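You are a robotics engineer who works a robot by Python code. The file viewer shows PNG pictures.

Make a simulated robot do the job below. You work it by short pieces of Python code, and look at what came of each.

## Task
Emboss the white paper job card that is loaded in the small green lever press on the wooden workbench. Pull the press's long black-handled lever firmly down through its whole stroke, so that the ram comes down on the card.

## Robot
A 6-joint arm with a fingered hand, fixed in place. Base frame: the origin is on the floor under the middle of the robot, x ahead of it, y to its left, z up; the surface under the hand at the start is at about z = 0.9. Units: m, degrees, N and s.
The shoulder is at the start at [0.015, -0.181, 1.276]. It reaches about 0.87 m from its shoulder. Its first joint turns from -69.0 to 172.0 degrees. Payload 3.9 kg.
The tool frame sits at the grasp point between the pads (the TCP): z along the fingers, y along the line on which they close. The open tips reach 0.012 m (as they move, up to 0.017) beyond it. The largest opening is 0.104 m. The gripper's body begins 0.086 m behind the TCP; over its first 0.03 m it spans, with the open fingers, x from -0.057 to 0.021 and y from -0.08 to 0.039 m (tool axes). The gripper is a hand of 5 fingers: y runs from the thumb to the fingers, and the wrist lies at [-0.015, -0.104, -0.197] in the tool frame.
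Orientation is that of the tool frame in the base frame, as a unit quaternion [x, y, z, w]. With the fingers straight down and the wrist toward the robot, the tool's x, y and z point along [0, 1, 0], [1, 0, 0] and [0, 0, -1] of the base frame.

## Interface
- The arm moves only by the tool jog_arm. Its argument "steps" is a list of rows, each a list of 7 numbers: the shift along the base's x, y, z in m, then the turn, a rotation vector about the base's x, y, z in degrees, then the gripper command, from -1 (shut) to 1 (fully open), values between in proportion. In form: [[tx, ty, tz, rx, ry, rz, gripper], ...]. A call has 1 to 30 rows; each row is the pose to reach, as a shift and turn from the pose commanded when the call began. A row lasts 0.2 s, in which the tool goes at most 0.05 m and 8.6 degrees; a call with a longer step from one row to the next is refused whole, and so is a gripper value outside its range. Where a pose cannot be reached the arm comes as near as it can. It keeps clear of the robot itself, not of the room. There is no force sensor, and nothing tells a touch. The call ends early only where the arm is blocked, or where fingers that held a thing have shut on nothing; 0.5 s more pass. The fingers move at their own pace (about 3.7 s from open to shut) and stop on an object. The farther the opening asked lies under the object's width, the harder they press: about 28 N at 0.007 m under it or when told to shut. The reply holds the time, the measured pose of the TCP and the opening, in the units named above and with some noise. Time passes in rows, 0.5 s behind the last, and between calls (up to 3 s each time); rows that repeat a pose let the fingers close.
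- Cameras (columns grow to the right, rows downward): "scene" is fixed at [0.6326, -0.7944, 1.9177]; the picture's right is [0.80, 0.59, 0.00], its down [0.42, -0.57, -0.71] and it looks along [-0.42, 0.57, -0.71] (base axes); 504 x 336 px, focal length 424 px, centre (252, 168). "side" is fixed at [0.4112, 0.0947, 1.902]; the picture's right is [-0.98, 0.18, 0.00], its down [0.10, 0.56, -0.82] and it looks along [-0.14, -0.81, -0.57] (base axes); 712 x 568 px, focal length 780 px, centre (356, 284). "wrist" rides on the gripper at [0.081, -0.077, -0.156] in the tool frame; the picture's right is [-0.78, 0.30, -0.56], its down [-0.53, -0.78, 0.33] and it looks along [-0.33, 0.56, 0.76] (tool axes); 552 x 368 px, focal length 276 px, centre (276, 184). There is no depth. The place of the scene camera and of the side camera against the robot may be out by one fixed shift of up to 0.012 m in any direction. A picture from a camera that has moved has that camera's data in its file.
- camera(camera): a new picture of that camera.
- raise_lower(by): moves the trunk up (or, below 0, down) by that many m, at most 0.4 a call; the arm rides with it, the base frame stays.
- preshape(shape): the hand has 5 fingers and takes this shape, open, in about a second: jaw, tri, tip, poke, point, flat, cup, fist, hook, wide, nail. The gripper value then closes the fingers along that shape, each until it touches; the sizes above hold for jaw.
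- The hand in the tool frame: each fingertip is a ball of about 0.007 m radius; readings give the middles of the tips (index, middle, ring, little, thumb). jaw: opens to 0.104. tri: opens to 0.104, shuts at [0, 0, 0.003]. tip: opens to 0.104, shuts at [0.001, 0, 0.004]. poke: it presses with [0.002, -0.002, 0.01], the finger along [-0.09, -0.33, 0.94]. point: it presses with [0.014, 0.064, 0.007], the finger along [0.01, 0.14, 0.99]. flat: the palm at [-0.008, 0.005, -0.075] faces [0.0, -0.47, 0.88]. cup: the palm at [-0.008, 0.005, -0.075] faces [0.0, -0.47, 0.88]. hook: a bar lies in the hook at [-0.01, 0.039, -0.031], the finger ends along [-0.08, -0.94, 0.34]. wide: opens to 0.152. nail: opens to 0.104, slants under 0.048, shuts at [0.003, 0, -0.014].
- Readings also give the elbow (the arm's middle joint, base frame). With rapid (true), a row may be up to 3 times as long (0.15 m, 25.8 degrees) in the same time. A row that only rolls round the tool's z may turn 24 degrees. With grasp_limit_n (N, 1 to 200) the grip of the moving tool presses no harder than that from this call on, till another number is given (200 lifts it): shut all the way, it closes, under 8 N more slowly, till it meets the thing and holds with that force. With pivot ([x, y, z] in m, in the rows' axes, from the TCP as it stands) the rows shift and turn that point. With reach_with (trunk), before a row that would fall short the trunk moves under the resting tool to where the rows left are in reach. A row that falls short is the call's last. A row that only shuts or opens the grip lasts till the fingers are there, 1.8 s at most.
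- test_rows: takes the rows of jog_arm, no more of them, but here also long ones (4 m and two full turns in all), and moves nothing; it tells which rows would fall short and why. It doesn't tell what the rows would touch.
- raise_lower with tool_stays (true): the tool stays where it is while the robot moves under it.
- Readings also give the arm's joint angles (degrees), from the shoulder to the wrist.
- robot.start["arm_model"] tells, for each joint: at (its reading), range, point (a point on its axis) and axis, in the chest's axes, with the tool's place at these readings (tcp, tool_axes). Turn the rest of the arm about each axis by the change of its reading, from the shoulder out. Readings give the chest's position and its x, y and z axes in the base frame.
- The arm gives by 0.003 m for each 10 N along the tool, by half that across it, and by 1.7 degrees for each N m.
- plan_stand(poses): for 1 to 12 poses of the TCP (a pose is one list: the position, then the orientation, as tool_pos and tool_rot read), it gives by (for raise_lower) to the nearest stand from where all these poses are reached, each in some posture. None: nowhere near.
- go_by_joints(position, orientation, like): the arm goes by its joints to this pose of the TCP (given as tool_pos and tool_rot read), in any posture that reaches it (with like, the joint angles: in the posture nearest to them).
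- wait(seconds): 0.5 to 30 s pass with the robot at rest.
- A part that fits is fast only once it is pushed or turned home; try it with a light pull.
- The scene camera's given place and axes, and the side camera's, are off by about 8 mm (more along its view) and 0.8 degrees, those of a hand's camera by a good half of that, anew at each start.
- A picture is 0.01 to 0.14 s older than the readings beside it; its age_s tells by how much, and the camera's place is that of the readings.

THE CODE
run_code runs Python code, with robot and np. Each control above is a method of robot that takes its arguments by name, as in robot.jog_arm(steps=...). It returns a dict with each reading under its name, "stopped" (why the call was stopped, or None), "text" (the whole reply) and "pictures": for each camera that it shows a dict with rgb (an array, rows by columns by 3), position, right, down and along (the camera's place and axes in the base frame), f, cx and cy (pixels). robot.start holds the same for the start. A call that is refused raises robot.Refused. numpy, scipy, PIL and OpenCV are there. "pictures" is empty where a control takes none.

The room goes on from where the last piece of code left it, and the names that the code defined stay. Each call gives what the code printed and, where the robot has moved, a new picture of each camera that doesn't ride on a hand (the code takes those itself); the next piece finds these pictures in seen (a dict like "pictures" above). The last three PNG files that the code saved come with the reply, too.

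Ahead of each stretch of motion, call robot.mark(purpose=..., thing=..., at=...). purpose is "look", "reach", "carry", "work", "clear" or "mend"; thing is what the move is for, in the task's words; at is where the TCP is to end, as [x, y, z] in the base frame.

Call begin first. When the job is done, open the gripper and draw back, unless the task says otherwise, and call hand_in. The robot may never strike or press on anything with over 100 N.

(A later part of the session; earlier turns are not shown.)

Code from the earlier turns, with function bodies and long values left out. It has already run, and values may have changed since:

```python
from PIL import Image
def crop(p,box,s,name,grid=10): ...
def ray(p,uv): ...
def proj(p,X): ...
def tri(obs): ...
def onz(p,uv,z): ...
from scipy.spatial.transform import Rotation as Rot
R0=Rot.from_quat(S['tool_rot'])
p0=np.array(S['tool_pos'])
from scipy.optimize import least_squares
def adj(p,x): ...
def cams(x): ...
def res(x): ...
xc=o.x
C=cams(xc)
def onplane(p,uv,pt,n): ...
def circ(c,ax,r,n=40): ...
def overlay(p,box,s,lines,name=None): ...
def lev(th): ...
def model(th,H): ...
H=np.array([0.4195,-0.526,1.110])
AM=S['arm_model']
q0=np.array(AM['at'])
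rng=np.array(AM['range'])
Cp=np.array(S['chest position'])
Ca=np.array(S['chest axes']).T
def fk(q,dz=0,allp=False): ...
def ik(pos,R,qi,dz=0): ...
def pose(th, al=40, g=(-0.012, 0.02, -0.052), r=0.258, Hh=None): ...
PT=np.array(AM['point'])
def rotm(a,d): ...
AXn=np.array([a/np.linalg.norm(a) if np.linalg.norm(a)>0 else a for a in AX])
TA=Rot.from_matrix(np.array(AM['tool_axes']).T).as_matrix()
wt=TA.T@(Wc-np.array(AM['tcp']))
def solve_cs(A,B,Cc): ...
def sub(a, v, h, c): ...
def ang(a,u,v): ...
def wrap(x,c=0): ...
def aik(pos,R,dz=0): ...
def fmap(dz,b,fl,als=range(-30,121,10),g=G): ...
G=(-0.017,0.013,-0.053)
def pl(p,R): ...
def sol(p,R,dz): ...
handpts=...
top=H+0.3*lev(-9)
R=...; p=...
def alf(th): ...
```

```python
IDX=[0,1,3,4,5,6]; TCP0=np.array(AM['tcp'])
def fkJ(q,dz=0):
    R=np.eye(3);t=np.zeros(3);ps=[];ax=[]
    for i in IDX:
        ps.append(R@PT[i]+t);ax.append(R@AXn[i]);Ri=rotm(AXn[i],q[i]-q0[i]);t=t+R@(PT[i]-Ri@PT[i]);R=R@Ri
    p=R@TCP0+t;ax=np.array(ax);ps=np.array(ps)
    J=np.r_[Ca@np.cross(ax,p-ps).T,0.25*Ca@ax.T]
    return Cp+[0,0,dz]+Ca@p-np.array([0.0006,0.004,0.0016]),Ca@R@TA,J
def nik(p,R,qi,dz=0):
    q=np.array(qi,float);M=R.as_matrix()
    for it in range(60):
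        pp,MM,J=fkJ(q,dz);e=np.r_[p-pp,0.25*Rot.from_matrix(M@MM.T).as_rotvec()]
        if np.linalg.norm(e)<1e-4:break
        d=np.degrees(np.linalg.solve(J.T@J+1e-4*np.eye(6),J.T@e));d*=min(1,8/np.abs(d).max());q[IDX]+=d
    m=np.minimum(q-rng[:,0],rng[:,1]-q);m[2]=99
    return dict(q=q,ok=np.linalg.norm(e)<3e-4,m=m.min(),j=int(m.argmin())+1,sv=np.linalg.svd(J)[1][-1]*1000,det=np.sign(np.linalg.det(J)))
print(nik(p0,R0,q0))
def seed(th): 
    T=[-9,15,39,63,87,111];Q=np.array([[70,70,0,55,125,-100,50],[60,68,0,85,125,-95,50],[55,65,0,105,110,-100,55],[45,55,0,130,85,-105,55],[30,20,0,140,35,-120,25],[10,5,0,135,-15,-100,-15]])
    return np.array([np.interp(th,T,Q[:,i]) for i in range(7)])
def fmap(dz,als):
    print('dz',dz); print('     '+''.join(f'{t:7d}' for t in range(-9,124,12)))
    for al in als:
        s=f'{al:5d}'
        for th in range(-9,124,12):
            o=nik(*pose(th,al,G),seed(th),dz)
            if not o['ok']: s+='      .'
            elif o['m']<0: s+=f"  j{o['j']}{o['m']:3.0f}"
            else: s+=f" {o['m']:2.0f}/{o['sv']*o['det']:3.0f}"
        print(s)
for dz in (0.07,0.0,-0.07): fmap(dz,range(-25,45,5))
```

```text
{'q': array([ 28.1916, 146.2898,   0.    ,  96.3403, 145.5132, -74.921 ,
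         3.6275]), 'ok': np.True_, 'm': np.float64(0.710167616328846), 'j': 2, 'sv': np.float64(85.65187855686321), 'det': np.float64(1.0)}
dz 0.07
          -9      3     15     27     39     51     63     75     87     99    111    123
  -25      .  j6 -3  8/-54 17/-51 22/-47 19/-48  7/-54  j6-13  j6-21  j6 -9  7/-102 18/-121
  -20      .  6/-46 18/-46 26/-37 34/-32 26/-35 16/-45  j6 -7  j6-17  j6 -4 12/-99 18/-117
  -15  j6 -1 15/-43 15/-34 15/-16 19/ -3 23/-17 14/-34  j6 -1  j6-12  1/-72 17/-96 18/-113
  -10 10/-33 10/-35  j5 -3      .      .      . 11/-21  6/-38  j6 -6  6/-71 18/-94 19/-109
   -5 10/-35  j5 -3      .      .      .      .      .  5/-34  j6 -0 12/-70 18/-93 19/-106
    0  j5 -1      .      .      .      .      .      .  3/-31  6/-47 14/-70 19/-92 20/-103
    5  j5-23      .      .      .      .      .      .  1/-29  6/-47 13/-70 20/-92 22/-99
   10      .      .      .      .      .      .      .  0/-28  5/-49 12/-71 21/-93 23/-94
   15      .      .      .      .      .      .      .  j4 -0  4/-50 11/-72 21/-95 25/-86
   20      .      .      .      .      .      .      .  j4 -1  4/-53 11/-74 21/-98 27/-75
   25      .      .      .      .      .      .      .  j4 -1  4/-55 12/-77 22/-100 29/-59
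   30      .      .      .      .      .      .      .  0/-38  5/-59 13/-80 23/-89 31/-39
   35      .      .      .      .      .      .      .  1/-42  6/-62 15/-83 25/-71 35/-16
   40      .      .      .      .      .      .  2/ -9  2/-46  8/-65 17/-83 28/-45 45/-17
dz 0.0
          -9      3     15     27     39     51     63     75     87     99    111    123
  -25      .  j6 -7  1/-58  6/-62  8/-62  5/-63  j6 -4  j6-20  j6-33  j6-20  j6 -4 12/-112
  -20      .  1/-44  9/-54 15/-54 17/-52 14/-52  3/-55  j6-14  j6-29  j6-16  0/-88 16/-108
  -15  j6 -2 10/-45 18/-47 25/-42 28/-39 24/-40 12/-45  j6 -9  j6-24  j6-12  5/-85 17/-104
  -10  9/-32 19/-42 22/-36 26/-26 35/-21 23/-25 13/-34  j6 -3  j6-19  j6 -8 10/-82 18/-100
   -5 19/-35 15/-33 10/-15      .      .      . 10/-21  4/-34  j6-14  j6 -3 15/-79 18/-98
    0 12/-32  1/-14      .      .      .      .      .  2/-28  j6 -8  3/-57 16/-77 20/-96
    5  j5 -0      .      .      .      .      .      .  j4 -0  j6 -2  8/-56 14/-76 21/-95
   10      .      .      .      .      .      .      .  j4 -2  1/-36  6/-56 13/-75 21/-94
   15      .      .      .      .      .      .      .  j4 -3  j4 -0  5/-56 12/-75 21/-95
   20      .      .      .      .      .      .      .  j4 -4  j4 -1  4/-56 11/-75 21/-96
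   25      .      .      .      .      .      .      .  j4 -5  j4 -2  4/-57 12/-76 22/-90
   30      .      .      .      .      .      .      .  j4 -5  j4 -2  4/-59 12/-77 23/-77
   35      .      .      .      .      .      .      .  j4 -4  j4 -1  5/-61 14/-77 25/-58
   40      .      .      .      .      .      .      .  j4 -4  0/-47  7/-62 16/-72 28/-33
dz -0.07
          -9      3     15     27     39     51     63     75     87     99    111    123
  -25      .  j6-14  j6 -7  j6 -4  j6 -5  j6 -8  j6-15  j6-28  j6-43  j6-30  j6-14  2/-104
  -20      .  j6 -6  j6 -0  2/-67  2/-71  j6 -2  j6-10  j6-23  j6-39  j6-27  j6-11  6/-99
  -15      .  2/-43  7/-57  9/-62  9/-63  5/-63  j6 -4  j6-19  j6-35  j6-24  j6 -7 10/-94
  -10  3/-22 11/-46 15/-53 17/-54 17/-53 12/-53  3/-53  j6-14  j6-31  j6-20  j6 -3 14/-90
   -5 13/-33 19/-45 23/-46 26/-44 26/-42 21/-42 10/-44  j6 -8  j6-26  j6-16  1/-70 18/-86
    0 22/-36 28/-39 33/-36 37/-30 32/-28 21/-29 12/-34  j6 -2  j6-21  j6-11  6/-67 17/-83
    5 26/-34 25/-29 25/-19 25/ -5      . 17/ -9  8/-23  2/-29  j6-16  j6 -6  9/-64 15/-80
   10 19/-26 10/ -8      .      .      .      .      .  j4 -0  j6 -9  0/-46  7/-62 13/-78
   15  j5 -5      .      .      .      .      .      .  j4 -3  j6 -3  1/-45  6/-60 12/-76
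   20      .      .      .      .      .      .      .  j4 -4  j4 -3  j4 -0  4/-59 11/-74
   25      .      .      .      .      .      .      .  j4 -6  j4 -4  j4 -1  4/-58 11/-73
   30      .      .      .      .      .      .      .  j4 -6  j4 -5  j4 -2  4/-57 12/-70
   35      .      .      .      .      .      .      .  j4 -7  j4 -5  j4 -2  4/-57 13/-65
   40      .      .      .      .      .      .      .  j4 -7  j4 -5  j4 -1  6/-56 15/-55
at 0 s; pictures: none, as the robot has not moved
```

```python
def flood(dz,ths,als,start,qs,posef=None):
    posef=posef or (lambda th,al:pose(th,al,G))
    out={}; o=nik(*posef(*start),qs,dz)
    if not o['ok']: return out
    out[start]=o; st=[start]; det=o['det']; bad=set()
    while st:
        th,al=st.pop(0); i=ths.index(th);j=als.index(al)
        for a,b in ((i+1,j),(i-1,j),(i,j+1),(i,j-1)):
            if 0<=a<len(ths) and 0<=b<len(als):
                k=(ths[a],als[b])
                if k in out or k in bad: continue
                o=nik(*posef(*k),out[(th,al)]['q'],dz)
                if o['ok'] and o['det']==det:
                    out[k]=o
                    if o['m']>-25: st.append(k)
                else: bad.add(k)
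    return out
def show(out,ths,als):
    print('     '+''.join(f'{t:6d}' for t in ths))
    for al in als:
        s=f'{al:5d}'
        for th in ths:
            o=out.get((th,al))
            s+='     .' if o is None else (f" j{o['j']}{o['m']:3.0f}" if o['m']<0 else f" {o['m']:2.0f}/{min(o['sv'],99):2.0f}")
        print(s)
ths=list(range(-9,124,12))
als=list(range(50,141,10))
for dz in (0.07,0):
    print('pull',dz); out=flood(dz,ths,als,(99,60),[-15,10,0,130,-10,-20,14]); show(out,ths,als)
    print([(k,out[k]['q'].round(0).tolist()) for k in [(-9,120),(39,110),(87,80)] if k in out])
als=list(range(-15,31,5))
for dz in (-0.07,-0.14):
    print('up',dz); out=flood(dz,ths,als,(63,0),[19,131,0,125,133,-40,40]); show(out,ths,als)
```

```text
pull 0.07
         -9     3    15    27    39    51    63    75    87    99   111   123
   50     .     .     .     .     .     .     .     .     .     .     .     .
   60     .     .     .     .     .     .     .     .     .     .     .     .
   70     .     .     .     .     .     .     .     .     .     .     .     .
   80     .     .     .     .     .     .     .     .     .     .     .     .
   90     .     .     .     .     .     .     .     .     .     .     .     .
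  100     .     .     .     .     .     .     .     .     .     .     .     .
  110     .     .     .     .     .     .     .     .     .     .     .     .
  120     .     .     .     .     .     .     .     .     .     .     .     .
  130     .     .     .     .     .     .     .     .     .     .     .     .
  140     .     .     .     .     .     .     .     .     .     .     .     .
[]
pull 0
         -9     3    15    27    39    51    63    75    87    99   111   123
   50     .     .     .     .     .     . j4 -3 j4 -1  3/51 11/58 22/29 41/26
   60     .     .     .     .     .     . j4 -0  3/42  9/43 19/10     . 31/53
   70     .     .     .     .     .  3/27  4/34 10/21     .     . 20/64 12/73
   80     .     .     .     .  6/31  8/34 14/16     . 24/59 13/73  7/83  0/89
   90     .     .     . 11/40 12/48 16/35 22/43 23/64 10/80  2/90 j7 -1 j5 -8
  100     . 21/24 18/52 17/67 18/58 22/52 26/67 11/84  1/96 j7 -4 j7 -6 j5-14
  110 24/44 27/64 24/82 23/84 25/70 28/73 16/87  4/99 j7 -4 j7 -8 j7-10 j5-18
  120 22/75 29/91 31/99 30/92 31/85 23/91  9/99 j7 -1 j7 -8 j7-11 j7-12 j5-22
  130 21/97 29/99 38/99 37/99 30/99 16/99  4/99 j7 -5 j7-10 j7-13 j7-14 j5-26
  140 21/99 28/99 36/99 34/99 23/99 11/99  1/99 j7 -7 j7-12 j7-15 j7-16     .
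[((-9, 120), [47.0, 41.0, 0.0, 105.0, -26.0, -93.0, 128.0]), ((39, 110), [18.0, 14.0, 0.0, 119.0, -76.0, -48.0, 122.0]), ((87, 80), [-14.0, 33.0, 0.0, 114.0, -117.0, -25.0, 148.0])]
up -0.07
         -9     3    15    27    39    51    63    75    87    99   111   123
  -15     .     .     . j5-30 j5-21 j5-15 j5-11 j2-12 j2-23 j2 -6 j2 -7 j2 -9
  -10     .     . j5-37 j5-25 j5-16 j5-10 j5 -5 j2-10  0/32  2/64 j2 -1 j2 -4
   -5     .     . j5-30 j5-18 j5 -9 j5 -2  5/29  3/10  2/52  1/67  3/71  1/75
    0     . j5-38 j5-22 j5 -8  3/26 13/21 14/13  4/36  0/57 j4 -0  2/67  5/72
    5     . j5-27 j5 -7 15/ 5     . 18/ 7  8/20  1/40 j4 -2 j4 -1  2/64  7/70
   10     .     .     .     .     .     .     . j4 -1 j4 -3 j4 -2  2/62  7/68
   15     .     .     .     .     .     .     . j4 -3 j4 -4 j4 -2  3/60  9/66
   20     .     .     .     .     .     .     . j4 -4 j4 -4 j4 -1  4/58  9/65
   25     .     .     .     .     .     .     . j4 -5 j4 -4 j4 -0  5/56  6/64
   30     .     .     .     .     .     .     . j4 -6 j4 -3  1/46  7/55  4/63
up -0.14
         -9     3    15    27    39    51    63    75    87    99   111   123
  -15     .     .     .     . j5-29 j5-22 j5-17 j2-16 j2-25 j2-27 j2-14 j2-11
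  -10     .     .     .     . j5-26 j5-20 j5-15 j2-15 j2-24 j2-11 j2 -6 j2 -4
   -5     .     .     . j5-30 j5-22 j5-16 j5-12 j2-13 j2-21     .  0/67  2/67
    0     .     .     . j5-26 j5-18 j5-12 j5 -7 j2-11     . j4 -0 j4 -1  1/64
    5     .     . j5-29 j5-20 j5-12 j5 -6  0/33  4/14  1/53 j4 -2 j4 -2  1/61
   10     . j5-34 j5-22 j5-13 j5 -4  5/30  8/11  4/39 j4 -1 j4 -4 j4 -3  1/59
   15 j5-39 j5-25 j5-13 j5 -2  9/24 19/15  9/28  1/44 j4 -3 j4 -5 j4 -3  1/56
   20 j5-28 j5-14  1/24 16/17 26/14 14/20  5/31 j4 -1 j4 -5 j4 -5 j4 -3  3/54
   25 j5-14  4/16 28/ 8     .     . 11/ 9  3/22 j4 -3 j4 -6 j4 -5 j4 -2  4/51
   30 10/ 9     .     .     .     .     .  1/13 j4 -4 j4 -6 j4 -4 j4 -0  6/47
at 0 s; pictures: none, as the robot has not moved
```

```python
from scipy.interpolate import PchipInterpolator
_al=PchipInterpolator([-12,-9,5,20,45,63,75,87,100,130],[-6,-7,-16,-21,-22,-14,-5.5,4,9,10])
def alf(th): return float(_al(th))
DZ=0.07
q=seed(-9)
for th in range(-9,124,6):
    o=nik(*pose(th,alf(th),G),q,DZ);q=o['q'];ps=fk(q,DZ,True); print(th,round(alf(th)),o['ok'],q.round(0),round(o['m']),round(o['sv']),ps[3].round(2),ps[4].round(2))
GA=(-0.017,0.018,-0.045)
for up in (0,0.04,0.08,0.12,0.15):
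    s=[]
    for al in (-10,-5,0,5,10,15):
        o=nik(*pose(-9,al,GA,r=0.258+up),seed(-9),DZ); s.append(f"{al}:{o['m']:.0f}/{o['sv']*o['det']:.0f}" if o['ok'] else f'{al}:.')
    print(up,s)
p,R=pose(-9,10,GA,r=0.258+0.135);o=nik(p,R,seed(-9),DZ);q1=o['q'];print(o,p)
for s in np.linspace(0,1,11):
    pp,MM,_=fkJ(q0+(q1-q0)*s,DZ);X=pp+handpts@MM.T
    print(round(s,1),pp.round(3),'lowest',X[:12,2].min().round(3),'near',np.linalg.norm(X-top,axis=1).min().round(3))
```

```text
-9 -7 True [ 45.  73.   0.  49. 151. -99.  30.] 13 35 [ 0.1 -0.5  1.3] [ 0.16 -0.58  1.32]
-3 -11 True [ 44.  74.   0.  56. 150. -99.  29.] 14 39 [ 0.1 -0.5  1.3] [ 0.16 -0.58  1.33]
3 -15 True [  44.   74.    0.   61.  147. -100.   29.] 15 43 [ 0.1 -0.5  1.3] [ 0.16 -0.57  1.33]
9 -18 True [ 42.  74.   0.  69. 145. -99.  29.] 16 45 [ 0.1 -0.5  1.3] [ 0.17 -0.56  1.34]
15 -20 True [ 41.  75.   0.  76. 142. -98.  29.] 17 46 [ 0.09 -0.5   1.3 ] [ 0.17 -0.55  1.34]
21 -21 True [ 38.  76.   0.  83. 140. -94.  30.] 21 45 [ 0.09 -0.5   1.3 ] [ 0.17 -0.54  1.35]
27 -21 True [ 35.  77.   0.  91. 137. -91.  30.] 24 42 [ 0.08 -0.51  1.3 ] [ 0.16 -0.53  1.35]
33 -22 True [ 33.  78.   0.  98. 132. -88.  32.] 27 39 [ 0.08 -0.51  1.3 ] [ 0.16 -0.52  1.35]
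39 -22 True [ 32.  77.   0. 105. 126. -86.  35.] 29 38 [ 0.08 -0.5   1.3 ] [ 0.17 -0.51  1.35]
45 -22 True [ 31.  75.   0. 111. 119. -86.  39.] 29 39 [ 0.08 -0.5   1.28] [ 0.17 -0.49  1.34]
51 -21 True [ 29.  72.   0. 118. 110. -86.  43.] 26 37 [ 0.09 -0.5   1.27] [ 0.17 -0.48  1.32]
57 -18 True [ 25.  71.   0. 125. 100. -84.  47.] 19 33 [ 0.09 -0.49  1.26] [ 0.17 -0.47  1.3 ]
63 -14 True [ 21.  65.   0. 131.  87. -86.  50.] 13 32 [ 0.09 -0.48  1.23] [ 0.17 -0.45  1.27]
69 -10 True [ 18.  55.   0. 136.  72. -94.  50.] 8 33 [ 0.1  -0.45  1.17] [ 0.18 -0.41  1.23]
75 -6 True [  16.   40.    0.  139.   52. -103.   43.] 5 35 [ 0.11 -0.4   1.11] [ 0.18 -0.36  1.17]
81 0 True [  13.   24.    0.  139.   30. -108.   27.] 5 38 [ 0.1  -0.32  1.05] [ 0.18 -0.29  1.12]
87 4 True [   9.   12.    0.  138.   13. -103.   12.] 6 47 [ 0.09 -0.25  1.03] [ 0.17 -0.24  1.09]
93 7 True [  4.   5.   0. 135.   2. -94.   1.] 9 59 [ 0.06 -0.21  1.02] [ 0.15 -0.21  1.07]
99 9 True [ -0.   1.   0. 132.  -6. -85.  -5.] 12 71 [ 0.04 -0.19  1.01] [ 0.13 -0.19  1.05]
105 9 True [ -3.  -1.   0. 128. -11. -76.  -9.] 16 82 [ 0.02 -0.17  1.01] [ 0.12 -0.18  1.04]
111 10 True [ -6.  -2.   0. 123. -17. -68. -11.] 21 93 [ 0.   -0.17  1.01] [ 0.1  -0.17  1.03]
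117 10 True [ -8.  -1.   0. 118. -22. -60. -10.] 22 99 [-0.01 -0.17  1.01] [ 0.09 -0.17  1.02]
123 10 True [-10.   0.   0. 112. -28. -53.  -8.] 23 94 [-0.02 -0.18  1.01] [ 0.08 -0.18  1.  ]
0 ['-10:7/-30', '-5:12/-33', '0:0/-28', '5:-23/-6', '10:.', '15:.']
0.04 ['-10:4/-24', '-5:15/-32', '0:10/-30', '5:-5/-18', '10:.', '15:.']
0.08 ['-10:-3/-7', '-5:10/-28', '0:21/-32', '5:12/-27', '10:-11/-6', '15:.']
0.12 ['-10:.', '-5:3/-16', '0:15/-30', '5:25/-31', '10:19/-25', '15:-6/-2']
0.15 ['-10:.', '-5:.', '0:9/-22', '5:19/-31', '10:29/-31', '15:26/-25']
{'q': array([ 58.6093,  79.3481,   0.    ,  59.5052, 137.0803, -82.42  ,
        48.894 ]), 'ok': np.True_, 'm': np.float64(26.919667760974903), 'j': 5, 'sv': np.float64(28.980900042920464), 'det': np.float64(-1.0)} [ 0.4096 -0.5433  1.5224]
0.0 [ 0.294 -0.414  1.543] lowest 1.546 near 0.188
0.1 [ 0.296 -0.432  1.553] lowest 1.548 near 0.182
0.2 [ 0.298 -0.451  1.559] lowest 1.546 near 0.174
0.3 [ 0.302 -0.47   1.563] lowest 1.541 near 0.164
0.4 [ 0.307 -0.489  1.564] lowest 1.533 near 0.151
0.5 [ 0.316 -0.506  1.561] lowest 1.522 near 0.136
0.6 [ 0.327 -0.522  1.556] lowest 1.51 near 0.118
0.7 [ 0.342 -0.534  1.549] lowest 1.497 near 0.1
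0.8 [ 0.361 -0.542  1.541] lowest 1.485 near 0.081
0.9 [ 0.383 -0.546  1.531] lowest 1.471 near 0.07
1.0 [ 0.41  -0.543  1.522] lowest 1.448 near 0.058
at 0 s; pictures: none, as the robot has not moved
```

```python
import time
def pose2(th,al,ga=0,be=0,g=None,r=0.258):
    g=G if g is None else g
    _,R=pose(th-be,al,g,r); R=Rot.from_rotvec(lev(th-be+90)*np.radians(ga))*R
    return H+r*lev(th)-R.apply(g),R
def boxd(p,lo,hi): 
    d=np.maximum(np.array(lo)-p,p-np.array(hi)); return np.linalg.norm(np.maximum(d,0))+min(d.max(),0)
def pts_(q,dz):
    R=np.eye(3);t=np.zeros(3);ps=[]
    for i in IDX:
        ps.append(R@PT[i]+t)
        if i==5: ps.append(R@(PT[5]-0.062*AXn[5])+t)
        Ri=rotm(AXn[i],q[i]-q0[i]);t=t+R@(PT[i]-Ri@PT[i]);R=R@Ri
    return Cp+[0,0,dz]+np.array(ps)@Ca.T
def clr(q,dz):
    ps=pts_(q,dz)[2:]
    c=min(boxd(p,[-.19,-.16,0],[.16,.16,1.05+dz]) for p in ps)-0.075
    t=min(min(boxd(p,[-1,-.95,0],[.7,-.3,.9]),boxd(p,[.18,-.6,0],[.3,-.4,1.05])) for p in ps)-0.075
    return c,t
def score(o,dz):
    c,t=clr(o['q'],dz); return min(o['m'],o['sv']/3,c*400,t*300)
def dp(out,ths,als,dz,step=1):
    sc_=np.full((len(ths),len(als)),-99.)
    for (th,al),o in out.items(): sc_[ths.index(th),als.index(al)]=score(o,dz) if o['m']>-5 else o['m']
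    B=sc_[0].copy();bp=[]
    for i in range(1,len(ths)):
        nb=np.zeros(len(als));pp=[]
        for j in range(len(als)):
            ks=range(max(0,j-step),min(len(als),j+step+1));k=max(ks,key=lambda k:min(B[k],sc_[i,j])-0.2*abs(k-j));nb[j]=min(B[k],sc_[i,j])-0.2*abs(k-j);pp.append(k)
        B=nb;bp.append(pp)
    j=int(B.argmax());path=[j]
    for pp in bp[::-1]: path.append(pp[path[-1]])
    return B.max(),[als[j] for j in path[::-1]]
rs=np.random.RandomState(0)
def allsol(p,R,dz,n=25):
    L=[]
    for _ in range(n):
        qi=rs.uniform(rng[:,0],rng[:,1]);qi[0]=rs.uniform(-30,90);qi[3]=rs.uniform(60,140);o=nik(p,R,qi,dz)
        if o['ok']:
            q=wrap(o['q'],rng.mean(1));q[2]=0;o=nik(p,R,q,dz)
            if o['m']>-12 and not any(np.abs(q-x['q']).max()<3 for x in L): L.append(o)
    return L
ths=list(range(-9,112,12)); als=list(range(-56,49,8))
t0=time.time()
def search(dz,ga):
    seenq=[]
    for st in ((63,-16),(99,-8)):
        for o in allsol(*pose2(*st,ga),dz,14):
            if any(st in f and np.abs(f[st]['q']-o['q']).max()<3 for f in seenq): continue
            out=flood(dz,ths,als,st,o['q'],lambda th,al:pose2(th,al,ga)); seenq.append(out)
            s,path=dp(out,ths,als,dz)
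            if s>-6: print(dz,ga,round(s,1),path,out[(ths[0],path[0])]['q'].round(0),out[(87,path[8])]['q'].round(0))
for dz in (0.07,0,-0.07,-0.14): search(dz,0)
print(time.time()-t0)
```

```text
0 0 -3.7 [0, -8, -8, -8, -8, -8, 0, 8, 16, 16, 16] [  51.   67.    0.   42.  -42.   96. -155.] [  11.   65.    0.  133. -134.   72. -138.]
6.594751596450806
at 0 s; pictures: none, as the robot has not moved
```

```python
t0=time.time()
for ga in (-30,-15,15,30,45):
    for dz in (0.07,0,-0.07,-0.14): search(dz,ga)
print(time.time()-t0)
p,R=pose2(0,0,20); print(p+R.apply(wt)); p,R=pose2(0,0,0); print(p+R.apply(wt))
```

```text
0.07 -30 0.2 [0, -8, -16, -16, -16, -16, -8, 0, 8, 8, 8] [ 27.  64.   0.  49. -11.  89. 165.] [  -2.   67.    0.  115. -104.   51.  172.]
0.07 -30 1.0 [-8, -16, -16, -16, -16, -16, -16, -16, -8, -8, 0] [  44.   70.    0.   43.  162. -100.    0.] [  12.   37.    0.  134.   53. -102.    5.]
0 -30 -5.1 [0, 0, -8, -8, -8, -8, -8, 0, 0, 0, 8] [ 38.  65.   0.  49. -17.  87. 174.] [  17.   63.    0.  116. -103.   78.  177.]
0 -30 -0.7 [-8, -16, -16, -16, -16, -16, -16, -8, 0, 0, 8] [ 55.  71.   0.  45. 157. -97.   9.] [ 13.  55.   0. 139.  66. -86.  16.]
0.07 -15 2.6 [-8, -16, -24, -24, -24, -24, -16, -8, 0, 8, 16] [ 44.  72.   0.  46. 157. -99.  14.] [  7.  30.   0. 138.  37. -98.  14.]
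0 -15 -2.9 [-8, -16, -16, -16, -16, -16, -8, 0, 0, 0, 8] [ 57.  72.   0.  47. 150. -98.  25.] [  17.   37.    0.  141.   47. -106.   23.]
0 -15 0.2 [-8, -8, -16, -16, -16, -16, -16, -8, 0, 8, 16] [  62.   60.    0.   29.  -44.  107. -170.] [  19.   60.    0.  121. -114.   84. -164.]
-0.07 -15 3.8 [0, 0, 0, 0, 0, 0, 0, 8, 8, 16, 24] [  64.   63.    0.   39.  -44.   94. -160.] [  26.   67.    0.  123. -109.   79. -160.]
-0.14 -15 -5.3 [16, 16, 16, 16, 16, 16, 8, 8, 0, 0, 0] [  14.   96.    0.   67.   12.   57. -175.] [   1.  128.    0.  116.  -58.   36. -171.]
-0.07 15 -1.5 [24, 16, 16, 8, 8, 8, 8, 8, 0, 0, 8] [ 24. 107.   0.  72. 161. -61.  53.] [-11. 141.   0. 144.  57. -37. 111.]
28.063551425933838
[ 0.3099 -0.6703  1.41  ]
[ 0.3021 -0.6703  1.37  ]
at 0 s; pictures: none, as the robot has not moved
```

```python
def search2(dz,ga,als,starts,step,thr=-3):
    seenq=[];res=[]
    for st in starts:
        for o in allsol(*pose2(*st,ga),dz,14):
            if any(st in f and np.abs(f[st]['q']-o['q']).max()<3 for f in seenq): continue
            out=flood(dz,ths,als,st,o['q'],lambda th,al:pose2(th,al,ga)); seenq.append(out)
            s,path=dp(out,ths,als,dz,step)
            if s>thr: print(dz,ga,round(s,1),path,out[(ths[0],path[0])]['q'].round(0),out[(51,path[5])]['q'].round(0),out[(87,path[8])]['q'].round(0)); res.append(out)
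    return res
t0=time.time()
als2=list(range(16,153,8))
for ga in (-20,0,20):
    for dz in (0.07,0,-0.07): search2(dz,ga,als2,((15,120),(87,64)),2)
print(time.time()-t0)
```

```text
0.07 0 4.6 [136, 128, 112, 112, 112, 104, 96, 80, 64, 48, 48] [ 41.  55.   0. 110. 155. 108. -47.] [ -2.  18.   0. 136. 100.  42. -60.] [-20.  38.   0. 133. 131.  26. -97.]
0.07 0 0.6 [152, 152, 144, 128, 112, 96, 80, 72, 64, 56, 48] [ 49.  29.   0.  81. -60. -98. 139.] [ -3.  20.   0. 117. -92. -37. 143.] [ -18.   30.    0.  112. -106.  -16.  136.]
0 0 -2.1 [136, 136, 120, 104, 88, 72, 72, 80, 72, 64, 48] [ 54.  32.   0.  92. -47. -94. 127.] [  5.  25.   0. 141. -21. -48.  78.] [-15.  31.   0. 118. -98. -18. 128.]
0 0 0.6 [136, 128, 112, 104, 120, 104, 96, 88, 72, 64, 56] [ 53.  51.   0. 107. 150. 108. -60.] [  6.  29.   0. 142. 119.  53. -74.] [-16.  44.   0. 139. 129.  33. -93.]
-0.07 0 2.4 [96, 96, 88, 88, 72, 72, 72, 72, 56, 40, 40] [ 26.  89.   0. 116.  24. -75. 161.] [-10.  93.   0. 140. -26. -67. 148.] [-41. 111.   0. 137. -44. -73. 137.]
0.07 20 -1.1 [144, 144, 128, 128, 128, 128, 112, 96, 80, 64, 48] [ 45.  31.   0.  89. -53. -96. 117.] [  11.   10.    0.   99. -121.  -64.  144.] [ -13.   13.    0.  104. -126.  -35.  136.]
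0.07 20 1.0 [152, 136, 120, 104, 104, 96, 88, 72, 56, 48, 48] [ 45.  42.   0. 103. 127. 108. -75.] [  2.  21.   0. 142. 123.  59. -94.] [ -14.   23.    0.  137.  143.   45. -125.]
0 20 -2.5 [144, 128, 144, 128, 112, 104, 88, 72, 64, 64, 64] [ 55.  44.   0. 104. 136. 108. -83.] [  11.   19.    0.  142.  122.   60. -101.] [ -10.   27.    0.  142.  142.   49. -126.]
-0.07 20 -1.7 [96, 88, 80, 80, 80, 80, 80, 72, 64, 48, 40] [ 19. 109.   0. 113.  51. -70. 154.] [-17. 130.   0. 145.   1. -97. 169.] [ -53.  143.    0.  140.  -15. -115.  158.]
17.90320873260498
at 0 s; pictures: none, as the robot has not moved
```

```python
from scipy.optimize import minimize
THS=np.array([-9,10,30,50,63,75,87,99,113])
def decomp(M,th):
    # M = Rx(lag)*Rt(ga)*nominal(al): returns al,ga,be
    x=M[:,0]; thh=np.degrees(np.arctan2(x[1],x[2])); be=th-thh
    ga=np.degrees(np.arcsin(x[0])); t=lev(thh+90)
    M2=Rot.from_rotvec(-t*np.radians(ga)).as_matrix()@M
    return np.degrees(np.arctan2(M2[0,2],M2[:,2]@t)),ga,be
print(decomp(pose2(40,12,-17,6)[1].as_matrix(),40))
def opt(Q0,dz0,bmax,gmax,dg,alr,g=G,r=0.258):
    n=len(THS)
    def one(q6,dz,th,gc,s):
        q=np.zeros(7);q[IDX]=q6;p,M,J=fkJ(q,dz);al,ga,be=decomp(M,th);c,t=clr(q,dz);sv=np.linalg.svd(J,compute_uv=False)[-1]*1000
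        m=np.minimum(q-rng[:,0],rng[:,1]-q)[IDX]
        h=lambda v:np.maximum(v,0)
        return np.r_[(p+M@g-H-r*lev(th))*5000,h(s-m),h(s-sv/3),h(s-c*300),h(s-t*300),5*h(abs(be)-bmax),5*h(abs(ga-gc)-dg),5*h(alr[0]-al),5*h(al-alr[1]),0.03*be,0.02*ga],(al,ga,be,m.min(),sv,c*1000,t*1000)
    def f(x): 
        o=[one(x[2+6*i:8+6*i],x[0]/1000,THS[i],x[1],12) for i in range(n)]
        return np.r_[np.concatenate([a for a,b in o]),0.15*np.diff([b[0] for a,b in o])]
    x0=np.r_[dz0*1000,-10,np.array(Q0)[:,IDX].ravel()]
    k=len(one(x0[2:8],0,0,0,1)[0]); sp=np.zeros((n*k+n-1,len(x0)));sp[:,:2]=1
    for i in range(n):
        sp[i*k:(i+1)*k,2+6*i:8+6*i]=1
        if i<n-1: sp[n*k+i,2+6*i:14+6*i]=1
    lb=np.full(len(x0),-np.inf);ub=-lb.copy();lb[:2]=-370,-gmax;ub[:2]=75,gmax
    o=least_squares(f,x0,jac_sparsity=sp,bounds=(lb,ub),max_nfev=150);x=o.x
    print('dz',round(x[0]),'ga',round(x[1]),'cost',round(o.cost))
    for i in range(n): print('  ',THS[i],x[2+6*i:8+6*i].round(0).astype(int),np.round(one(x[2+6*i:8+6*i],x[0]/1000,THS[i],x[1],12)[1]).astype(int))
def track(q,dz,ga,path):
    Q=[]
    for th in range(-9,114):
        if th%3==0 or th in THS: q=nik(*pose2(th,np.interp(th,ths,path),ga),q,dz)['q']
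        if th in THS: Q.append(q)
    return Q
QA=track([44,72,0,46,157,-99,14],0.07,-15,[-8,-16,-24,-24,-24,-24,-16,-8,0,8,16])
QB=track([64,63,0,39,-44,94,-160],-0.07,-15,[0,0,0,0,0,0,0,8,8,16,24])
t0=time.time()
print('A rigid');opt(QA,0.07,2,25,2,(-25,25))
print('A lag');opt(QA,0.07,12,25,8,(-25,25))
print('B rigid');opt(QB,-0.07,2,25,2,(-25,25))
print(time.time()-t0)
```

```text
(np.float64(11.999999999999993), np.float64(-17.000000000000007), np.float64(6.0))
A rigid
dz 75 ga -20 cost 15
   -9 [  49   70   43  153 -104   12] [-10 -18  -2  11  34 299 178]
   10 [  42   73   67  147 -101   10] [-19 -18  -2  14  48 304 183]
   30 [ 35  76  92 135 -92  13] [-23 -18  -2  23  45 308 190]
   50 [ 29  71 114 114 -88  23] [-23 -18  -2  27  42 290 162]
   63 [ 21  67 126  97 -84  28] [-18 -18   1  18  36 263 137]
   75 [ 16  54 132  75 -92  25] [-13 -21   2  12  40 196  72]
   87 [  10   29  136   40 -103    9] [ -4 -20  -1   8  43  85  35]
   99 [  1  19 133  21 -91  -7] [  4 -20   1  11  56  40  61]
   113 [-11  18 126  14 -64 -20] [ 16 -22   2  18  79  39  40]
A lag
dz 75 ga -16 cost 11
   -9 [  48   71   44  152 -103   22] [-10  -8   1  12  34 301 180]
   10 [ 37  78  73 145 -94  16] [-15  -9  -7  19  40 317 205]
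   30 [ 32  80  97 132 -87  17] [-20 -13  -8  28  36 322 213]
   50 [ 28  73 118 109 -86  28] [-20 -14  -7  26  36 296 171]
   63 [ 22  66 127  93 -86  33] [-17 -14  -1  17  36 256 130]
   75 [ 13  59 132  79 -83  27] [-13 -19   6  12  36 213  98]
   87 [  10   29  136   40 -103   12] [ -5 -17   1   8  43  86  34]
   99 [  4  19 131  24 -99  -3] [ -3 -18   6  13  55  40  57]
   113 [ -1  18 124  19 -88 -16] [ -1 -24  12  20  71  40  57]
B rigid
dz -61 ga -16 cost 12
   -9 [  63   63   39  -42   95 -160] [ -2 -14   2  12  31 290  45]
   10 [  56   65   58  -48   93 -161] [ -4 -14   2  11  41 289  39]
   30 [  49   68   78  -57   89 -161] [ -5 -14   2  11  40 291  39]
   50 [  44   69   97  -74   85 -160] [ -1 -14  -2  12  36 291  40]
   63 [  38   69  108  -85   82 -158] [  2 -14  -2  14  34 289  39]
   75 [  31   70  118  -97   78 -157] [  6 -14  -2  15  33 281  39]
   87 [  22   70  126 -112   73 -157] [ 11 -14  -2  15  35 225  39]
   99 [   6   77  131 -129   58 -152] [ 20 -14  -1  13  34 170  39]
   113 [  -7   79  130 -144   45 -154] [ 25 -18   2  14  34 134  29]
23.303488731384277
at 0 s; pictures: none, as the robot has not moved
```

```python
GJ=np.array([0.003,0.005,-0.055]); RJ=0.265
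opt(QA,0.07,6,18,3,(-20,20),g=GJ,r=RJ)
opt(QA,0.07,1,18,1,(-20,20),g=GJ,r=RJ)
```

```text
dz 75 ga -18 cost 3
   -9 [  49   68   43  152 -102   14] [-10 -15   0  12  35 293 170]
   10 [ 36  76  71 146 -92   9] [-13 -15  -6  18  43 310 193]
   30 [ 29  80  95 134 -82  10] [-17 -16  -6  30  36 320 210]
   50 [ 26  73 116 109 -81  23] [-17 -16  -6  28  36 296 171]
   63 [ 20  65 127  89 -83  28] [-13 -16  -4  17  36 251 124]
   75 [ 12  54 132  70 -85  27] [ -8 -17   2  12  39 195  78]
   87 [  11   25  133   32 -103    2] [ -1 -19  -6  11  47  71  39]
   99 [  2  19 130  20 -90  -3] [  3 -15   3  14  61  42  56]
   113 [ -4  18 123  15 -75 -17] [  8 -21   6  21  79  40  48]
dz 75 ga -16 cost 9
   -9 [  48   69   44  152 -101   14] [ -9 -15  -1  12  35 294 171]
   10 [  42   71   67  144 -100   12] [-19 -15  -1  15  50 297 173]
   30 [ 31  76  92 135 -87  13] [-20 -15  -1  28  43 309 191]
   50 [ 27  72 113 112 -84  23] [-20 -15  -1  31  41 290 162]
   63 [ 19  67 125  92 -81  29] [-15 -15   0  19  36 258 133]
   75 [ 14  52 132  69 -88  26] [ -9 -17   1  12  40 188  68]
   87 [  11   28  133   36 -102   10] [ -3 -15  -1  11  47  80  35]
   99 [ -1  19 131  18 -83  -4] [  8 -15   1  13  62  42  60]
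   113 [-10  17 123  10 -57 -17] [ 20 -17   1  21  86  36  37]
at 0 s; pictures: none, as the robot has not moved
```

```python
_al=PchipInterpolator([-12,-9,8,25,48,63,75,87,100,130],[-7,-8,-16,-19,-19,-14.5,-9,-4,1,8])
_be=PchipInterpolator([-12,80,100,115,130],[0,0,3,7,10])
GAM=-16
def grip(th,r=None,g=None): return pose2(th,alf(th),GAM,float(_be(th)),GJ if g is None else g,RJ if r is None else r)
q=np.array([48,69,0,44,152,-101,14.])
for th in range(-9,124,6):
    o=nik(*grip(th),q,DZ);q=o['q']; print(th,o['ok'],q.round(0),round(o['m']),round(o['sv']),np.round(clr(q,DZ),3))
GP=np.array([0.003,0.007,-0.036])
for up in (0,0.04,0.08,0.13):
    s=[]
    for al in (-10,-5,0,5,10,15):
        o=nik(*pose2(-9,al,GAM,0,GP,RJ+up),[48,69,0,44,152,-101,14.],DZ); s.append(f"{al}:{o['m']:.0f}/{o['sv']*o['det']:.0f}" if o['ok'] else f'{al}:.')
    print(up,s)
ppre,Rpre=pose2(-9,7,GAM,0,GP,RJ+0.13);o=nik(ppre,Rpre,[48,69,0,44,152,-101,14.],DZ);qpre=o['q'];print(o,ppre)
hp=np.array([[-0.058,0.07,-0.02],[-0.058,0.035,-0.08],[-0.058,0,-0.07],[-0.058,-0.04,-0.11],[-0.035,0.065,0.008],[0,-0.06,0.008],[-0.06,-0.07,-0.15]])
for s in np.linspace(0,1,11):
    pp,MM,_=fkJ(q0+(qpre-q0)*s,DZ);X=pp+hp@MM.T
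    print(round(s,1),pp.round(3),'lowest',X[:,2].min().round(3),'near',np.linalg.norm(X-top,axis=1).min().round(3))
print(X)
```

```text
-9 True [ 46.  69.   0.  45. 154. -99.  13.] 10 36 [0.295 0.167]
-3 True [ 44.  71.   0.  52. 153. -98.  12.] 11 42 [0.298 0.17 ]
3 True [ 42.  71.   0.  59. 150. -98.  11.] 14 46 [0.299 0.171]
9 True [ 40.  72.   0.  67. 148. -96.  11.] 16 48 [0.301 0.174]
15 True [ 38.  74.   0.  74. 146. -94.  11.] 18 48 [0.304 0.178]
21 True [ 35.  75.   0.  81. 143. -91.  11.] 21 47 [0.307 0.183]
27 True [ 32.  77.   0.  89. 139. -87.  11.] 25 43 [0.311 0.189]
33 True [ 30.  78.   0.  96. 135. -83.  12.] 29 40 [0.313 0.194]
39 True [ 28.  78.   0. 102. 129. -81.  15.] 34 38 [0.312 0.192]
45 True [ 27.  76.   0. 108. 122. -80.  18.] 35 37 [0.306 0.183]
51 True [ 25.  73.   0. 114. 113. -81.  22.] 30 38 [0.295 0.166]
57 True [ 23.  71.   0. 120. 104. -80.  25.] 24 37 [0.285 0.151]
63 True [ 20.  67.   0. 125.  93. -81.  28.] 19 36 [0.26  0.129]
69 True [ 17.  60.   0. 129.  81. -85.  30.] 15 38 [0.226 0.096]
75 True [ 15.  51.   0. 132.  68. -91.  28.] 12 40 [0.185 0.058]
81 True [ 13.  40.   0. 133.  54. -98.  21.] 11 43 [0.137 0.025]
87 True [  11.   31.    0.  133.   40. -101.   12.] 11 47 [0.093 0.027]
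93 True [  8.  23.   0. 132.  29. -99.   3.] 12 52 [0.061 0.039]
99 True [  5.  18.   0. 130.  20. -95.  -4.] 14 59 [0.039 0.056]
105 True [  2.  15.   0. 127.  14. -89. -10.] 17 68 [0.026 0.055]
111 True [ -1.  14.   0. 124.   9. -82. -14.] 20 77 [0.02  0.053]
117 True [ -4.  13.   0. 120.   6. -75. -17.] 24 86 [0.019 0.046]
123 True [ -6.  13.   0. 116.   2. -68. -19.] 28 96 [0.02  0.033]
0 ['-10:1/-12', '-5:13/-31', '0:2/-35', '5:-11/-31', '10:-29/-18', '15:.']
0.04 ['-10:.', '-5:13/-27', '0:8/-33', '5:-4/-31', '10:-23/-18', '15:.']
0.08 ['-10:.', '-5:10/-21', '0:17/-31', '5:5/-31', '10:-10/-22', '15:.']
0.13 ['-10:.', '-5:.', '0:17/-25', '5:21/-32', '10:10/-29', '15:-8/-17']
{'q': array([ 56.6192,  75.7846,   0.    ,  51.7785, 147.2182, -81.8498,
        28.1722]), 'ok': np.True_, 'm': np.float64(16.781822226124604), 'j': 5, 'sv': np.float64(31.848893510184702), 'det': np.float64(-1.0)} [ 0.4179 -0.5511  1.5023]
0.0 [ 0.294 -0.414  1.543] lowest 1.535 near 0.189
0.1 [ 0.297 -0.432  1.553] lowest 1.54 near 0.184
0.2 [ 0.3   -0.452  1.56 ] lowest 1.542 near 0.179
0.3 [ 0.305 -0.472  1.564] lowest 1.543 near 0.171
0.4 [ 0.311 -0.493  1.564] lowest 1.541 near 0.162
0.5 [ 0.319 -0.511  1.56 ] lowest 1.536 near 0.148
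0.6 [ 0.331 -0.528  1.552] lowest 1.53 near 0.131
0.7 [ 0.347 -0.541  1.542] lowest 1.51 near 0.113
0.8 [ 0.367 -0.55   1.53 ] lowest 1.472 near 0.097
0.9 [ 0.391 -0.554  1.516] lowest 1.434 near 0.077
1.0 [ 0.418 -0.551  1.502] lowest 1.399 near 0.047
[[ 0.4983 -0.5732  1.4611]
 [ 0.4578 -0.626   1.441 ]
 [ 0.4256 -0.6106  1.4341]
 [ 0.3828 -0.643   1.4165]
 [ 0.4905 -0.5486  1.4869]
 [ 0.3615 -0.5334  1.4888]
 [ 0.35   -0.6768  1.3995]]
at 0 s; pictures: none, as the robot has not moved
```

```python
print('other press knob',tri([(C['scene'],(188.3,266)),(C['wrist'],(142.5,348))]))
ppre,Rpre=pose2(-9,4,GAM,0,GP,RJ+0.13);o=nik(ppre,Rpre,qpre,DZ);qpre=o['q'];print(o)
robot.mark(purpose='reach',thing="the press's black-handled lever",at=[float(v) for v in ppre])
r=robot.raise_lower(by=0.07); print(r['text'])
r=robot.go_by_joints(position=[float(v) for v in ppre],orientation=[float(v) for v in Rpre.as_quat()],like=[float(v) for v in qpre]); print(r['text'])
w=robot.camera(camera='wrist')['pictures']['wrist']; Image.fromarray(w['rgb']).resize((1104,736)).save('wrist.png')
```

```text
other press knob (array([ 0.1993, -0.4599,  1.0555]), [array([0.3, 0. ]), array([0.1, 0.4])])
{'q': array([ 64.5934,  72.1204,   0.    ,  47.0112, 140.7942, -88.5707,
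        29.3399]), 'ok': np.True_, 'm': np.float64(23.205816857503635), 'j': 5, 'sv': np.float64(31.294938955031792), 'det': np.float64(-1.0)}
clock: 1.5
tool_pos: [0.2942, -0.4151, 1.5425]
tool_rot: [0.707, 0.707, 0.001, -0.001]
opening: 0.1037
shape: jaw
fingertips: [[0.0065, 0.0575, 0.0029], [-0.0107, 0.059, 0.0041], [-0.0279, 0.0594, 0.0001], [-0.0431, 0.0565, -0.0194], [-0.0009, -0.0583, 0.0019]]
joint angles: [26.5, 146.4, 0.0, 96.3, 145.6, -74.2, 3.5]
elbow: [-0.0845, -0.3641, 1.6044]
trunk travel left (down, up): [-0.449, 0.009]
chest position: [-0.0309, -0.0044, 1.3457]
chest axes: [[1.0, 0.0, 0.0004], [0.0, 1.0, 0.0037], [-0.0004, -0.0037, 1.0]]
Traceback (most recent call last):
  File "code23", line 6, in <module>
    r=robot.go_by_joints(position=[float(v) for v in ppre],orientation=[float(v) for v in Rpre.as_quat()],like=[float(v) for v in qpre]); print(r['text'])
Refused: it found no way there; nothing moved
at 1 s; pictures: scene, side
```

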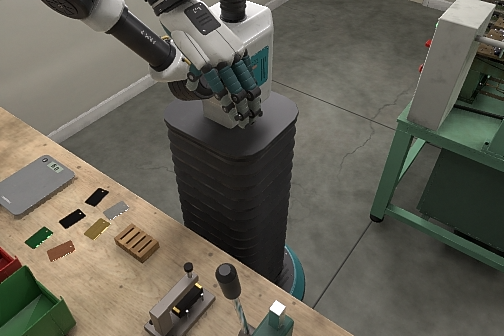

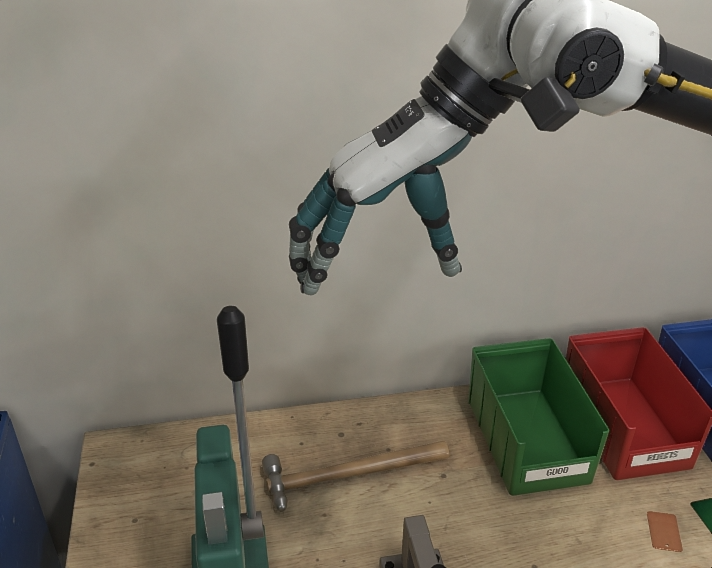

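```python
def upd(r):
    global Cp,Ca,last
    last=r;Cp=np.array(r['chest position']);Ca=np.array(r['chest axes']).T
r=robot.camera(camera='wrist'); w1=r['pictures']['wrist']
Cp=np.array([-0.0309,-0.0044,1.3457]);Ca=np.array([[1.0,0.0,0.0004],[0.0,1.0,0.0037],[-0.0004,-0.0037,1.0]]).T
qn=np.array([26.5,146.4,0,96.3,145.6,-74.2,3.5]); print(fkJ(qn)[0])
pc=np.array([0.2942,-0.4151,1.5425]);Rc=Rot.from_quat([0.707,0.707,0.001,-0.001])
def rows(poses,g=1):
    gs=np.broadcast_to(g,len(poses))
    return [[float(v) for v in np.r_[p-pc,np.degrees((R*Rc.inv()).as_rotvec()),gg]] for (p,R),gg in zip(poses,gs)]
o=nik(ppre,Rpre,qpre);qpre=o['q'];print(o)
path=[]
for s in np.linspace(0,1,17)[1:]:
    pp,MM,J=fkJ(qn+(qpre-qn)*s);path.append((pp,Rot.from_matrix(MM)))
print(robot.test_rows(steps=rows(path))['text'])
print(robot.test_rows(steps=rows([(ppre,Rpre)]))['text'])
print(robot.plan_stand(poses=[pl(ppre,Rpre)])['text'])
crop(w1,(150,170,370,310),5,'c.png')
```

```text
[ 0.2947 -0.4132  1.5433]
{'q': array([ 65.2444,  71.075 ,   0.    ,  45.7992, 138.9523, -89.3725,
        29.1867]), 'ok': np.True_, 'm': np.float64(25.047662207281036), 'j': 5, 'sv': np.float64(30.816262360093333), 'det': np.float64(-1.0)}
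would fall short: row 12, 13, 14, 15 (row 12: joint 4 at its end (1 is at the shoulder); short by 0.007 m and 2.0 degrees; another posture of the arm reaches the last pose; with reach_with the robot looks for a place from which the rows are in reach)
fingertips at the last pose, as now bent (base frame): [[0.471, -0.553, 1.525], [0.477, -0.55, 1.51], [0.482, -0.551, 1.493], [0.482, -0.568, 1.475], [0.361, -0.54, 1.489]]
would fall short: row 1 (row 1: joint 4 at its end (1 is at the shoulder); short by 0.11 m and 58.0 degrees; another posture of the arm reaches the last pose; with reach_with the robot looks for a place from which the rows are in reach)
fingertips at the last pose, as now bent (base frame): [[0.471, -0.553, 1.525], [0.477, -0.55, 1.51], [0.482, -0.551, 1.493], [0.482, -0.568, 1.475], [0.361, -0.54, 1.489]]
by: None
at 1 s; pictures: scene, side, c.png
```

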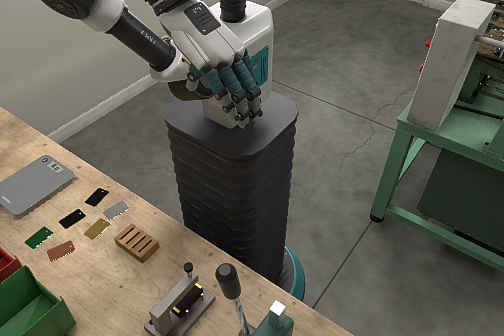

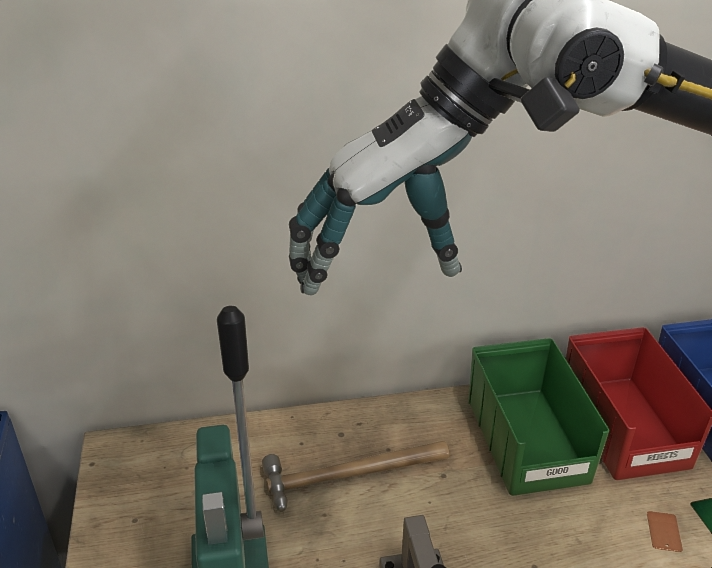

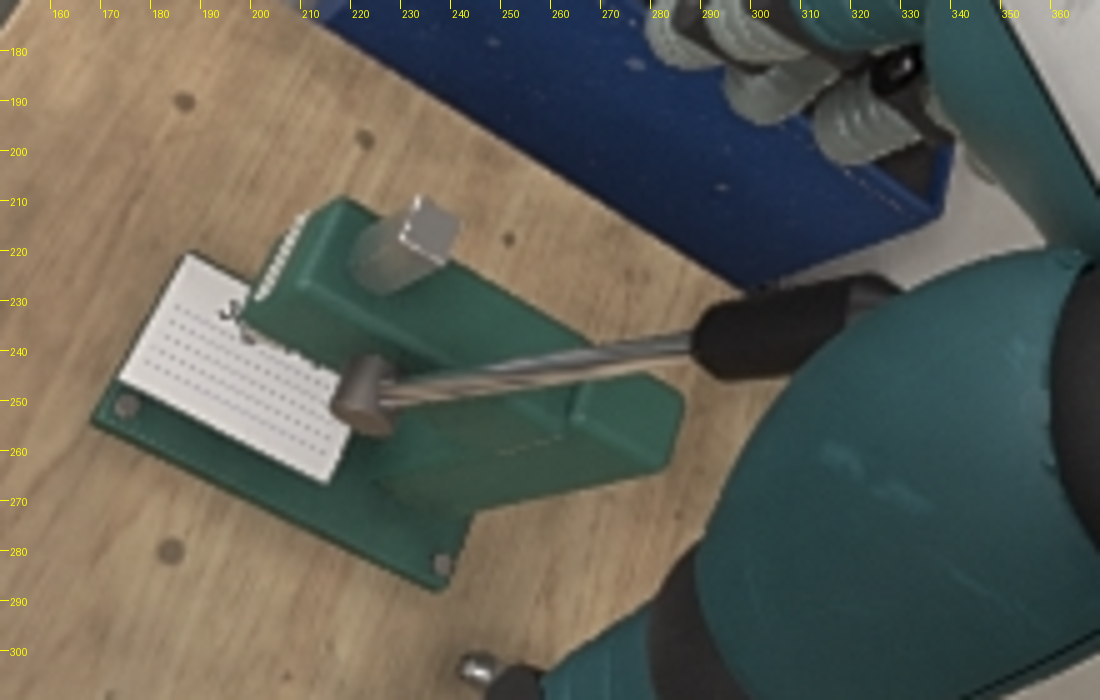

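```python
W1=adj(w1,xc[12:18])
for k,a,b in [('card1',(195.5,213.7),(187.7,220)),('card2',(181.3,240.5),(173.6,245.6)),('card3',(225.8,263.5),(215.6,266.7)),('hubface',(236.2,248),(221.5,253)),('hbot',(314.3,230.3),(288.3,238.3)),('ram',(250.2,199.7),(234.2,209))]:
    print(k,*tri([(C['wrist'],a),(W1,b)]))
cands=[]
for up,al,be in ((0.14,7,-4),(0.15,7,-8),(0.17,8,-12),(0.19,8,-18),(0.21,8,-24)):
    p,R=pose2(-9,al,GAM,be,GP,RJ+up);o=nik(p,R,qpre)
    print(up,al,be,p,o['ok'],o['q'].round(0),round(o['sv']*o['det']),np.linalg.norm(p+R.apply(wt)-[0.01,-0.181,1.347]).round(3),robot.plan_stand(poses=[pl(p,R)])['text']);cands.append((p,R,o['q']))
```

```text
card1 [ 0.5049 -0.4507  0.9294] [array([0.2, 0.2]), array([-0.1, -0.2])]
card2 [ 0.4129 -0.4446  0.9725] [array([0.2, 0.3]), array([-0.1, -0.3])]
card3 [ 0.4214 -0.5782  0.9453] [array([0.1, 0.3]), array([-0.1, -0.4])]
hubface [ 0.3986 -0.5135  1.1441] [array([0. , 0.1]), array([-0. , -0.2])]
hbot [ 0.4262 -0.5635  1.3064] [array([0.1, 0.3]), array([-0.1, -0.3])]
ram [ 0.4791 -0.4851  1.1891] [array([0. , 0.1]), array([-0. , -0.1])]
0.14 7 -4 [ 0.4179 -0.5526  1.5096] True [ 67.  71.   0.  48. 135. -88.  30.] -31 0.629 by: None
0.15 7 -8 [ 0.4179 -0.5543  1.5169] True [ 78.  68.   0.  43. 123. -95.  29.] -27 0.637 by: None
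0.17 8 -12 [ 0.4185 -0.5577  1.5343] True [  92.   64.    0.   36.  109. -101.   28.] -19 0.646 by: None
0.19 8 -18 [ 0.4185 -0.5615  1.5503] False [ 108.   60.    0.   27.   91. -108.   21.] 4 0.661 by: None
0.21 8 -24 [ 0.4185 -0.5658  1.5664] False [ 111.   58.    0.   29.   85. -110.   20.] 2 0.676 by: None
at 1 s; pictures: scene, side
```

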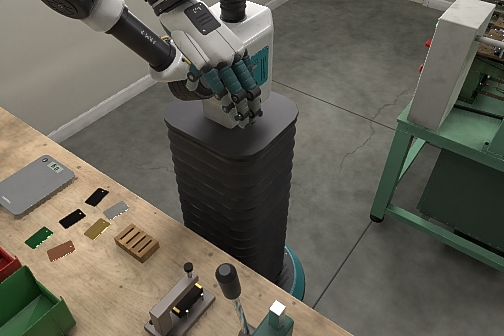

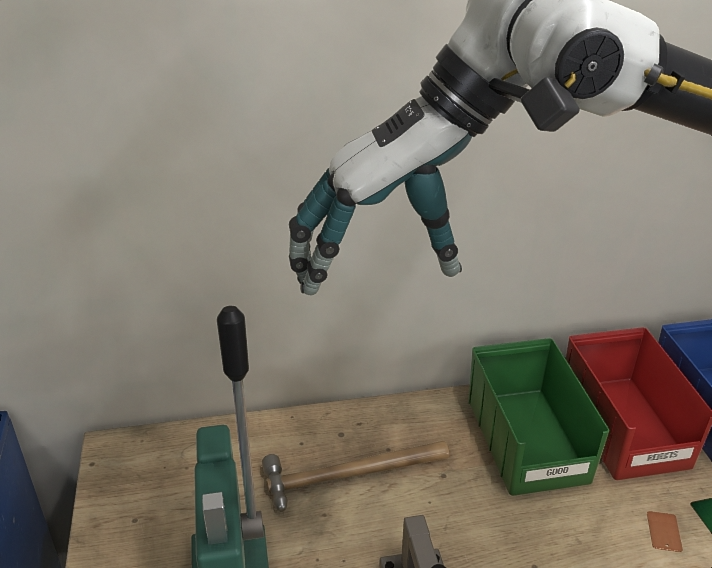

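```python
cands=[]
for up,al,be,dy in ((0.14,10,-4,0),(0.15,14,-6,0),(0.17,18,-8,0),(0.19,22,-12,0),(0.15,8,-6,0.03),(0.17,10,-8,0.05)):
    p,R=pose2(-9,al,GAM,be,GP,RJ+up);p=p+[0,dy,0];o=nik(p,R,qpre)
    print(up,al,be,p,o['ok'],o['q'].round(0),round(o['sv']*o['det']),np.linalg.norm(p+R.apply(wt)-[0.01,-0.181,1.347]).round(3),robot.plan_stand(poses=[pl(p,R)])['text']);cands.append((p,R,o['q']))
```

```text
0.14 10 -4 [ 0.4197 -0.5526  1.5102] True [ 59.  75.   0.  53. 141. -81.  29.] -32 0.619 by: None
0.15 14 -6 [ 0.4222 -0.5542  1.5195] True [ 56.  78.   0.  57. 142. -76.  29.] -30 0.611 by: 0.0
0.17 18 -8 [ 0.4246 -0.5576  1.5386] True [ 57.  79.   0.  60. 138. -72.  32.] -30 0.607 by: 0.0
0.19 22 -12 [ 0.4271 -0.5613  1.5566] True [ 62.  78.   0.  61. 129. -72.  35.] -30 0.607 by: 0.0
0.15 8 -6 [ 0.4185 -0.5242  1.5184] True [ 55.  77.   0.  59. 144. -78.  29.] -34 0.605 by: 0.0
0.17 10 -8 [ 0.4197 -0.5073  1.5372] True [ 53.  79.   0.  66. 145. -73.  31.] -32 0.591 by: 0.0
at 1 s; pictures: scene, side
```

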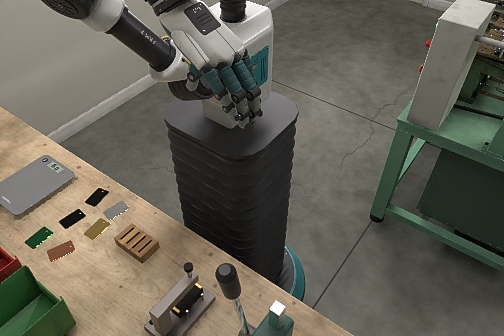

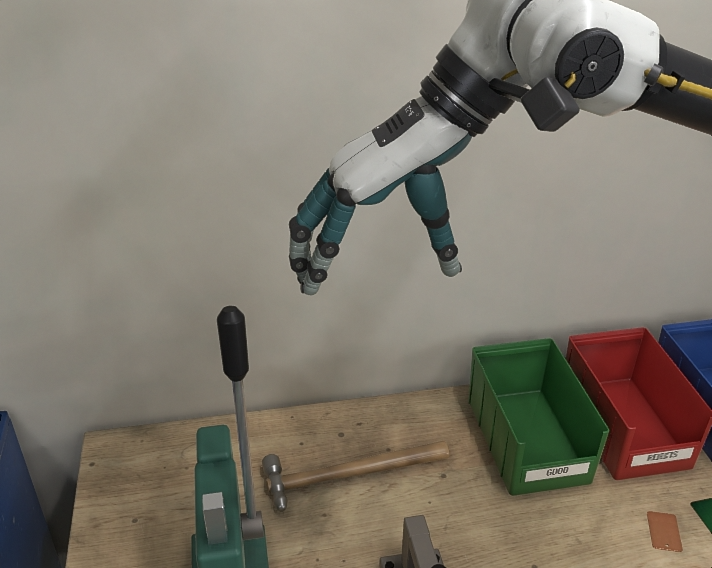

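```python
def state(r):
    global qn
    upd(r); qn=np.array(r['joint angles']); return np.array(r['tool_pos']),Rot.from_quat(r['tool_rot'])
for i in (1,2,4,5):
    p,R,q=cands[i]
    robot.mark(purpose='reach',thing="the press's black-handled lever",at=[float(v) for v in p])
    try:
        r=robot.go_by_joints(position=[float(v) for v in p],orientation=[float(v) for v in R.as_quat()],like=[float(v) for v in q])
    except robot.Refused as e:
        print(i,e); continue
    print(i,r['text']); state(r); pc,Rc=p,R; break
w2=robot.camera(camera='wrist')['pictures']['wrist']; Image.fromarray(w2['rgb']).resize((1104,736)).save('wrist.png')
```

```text
1 it found no way there; nothing moved
2 it found no way there; nothing moved
4 it found no way there; nothing moved
5 it found no way there; nothing moved
at 1 s; pictures: scene, side, wrist.png
```

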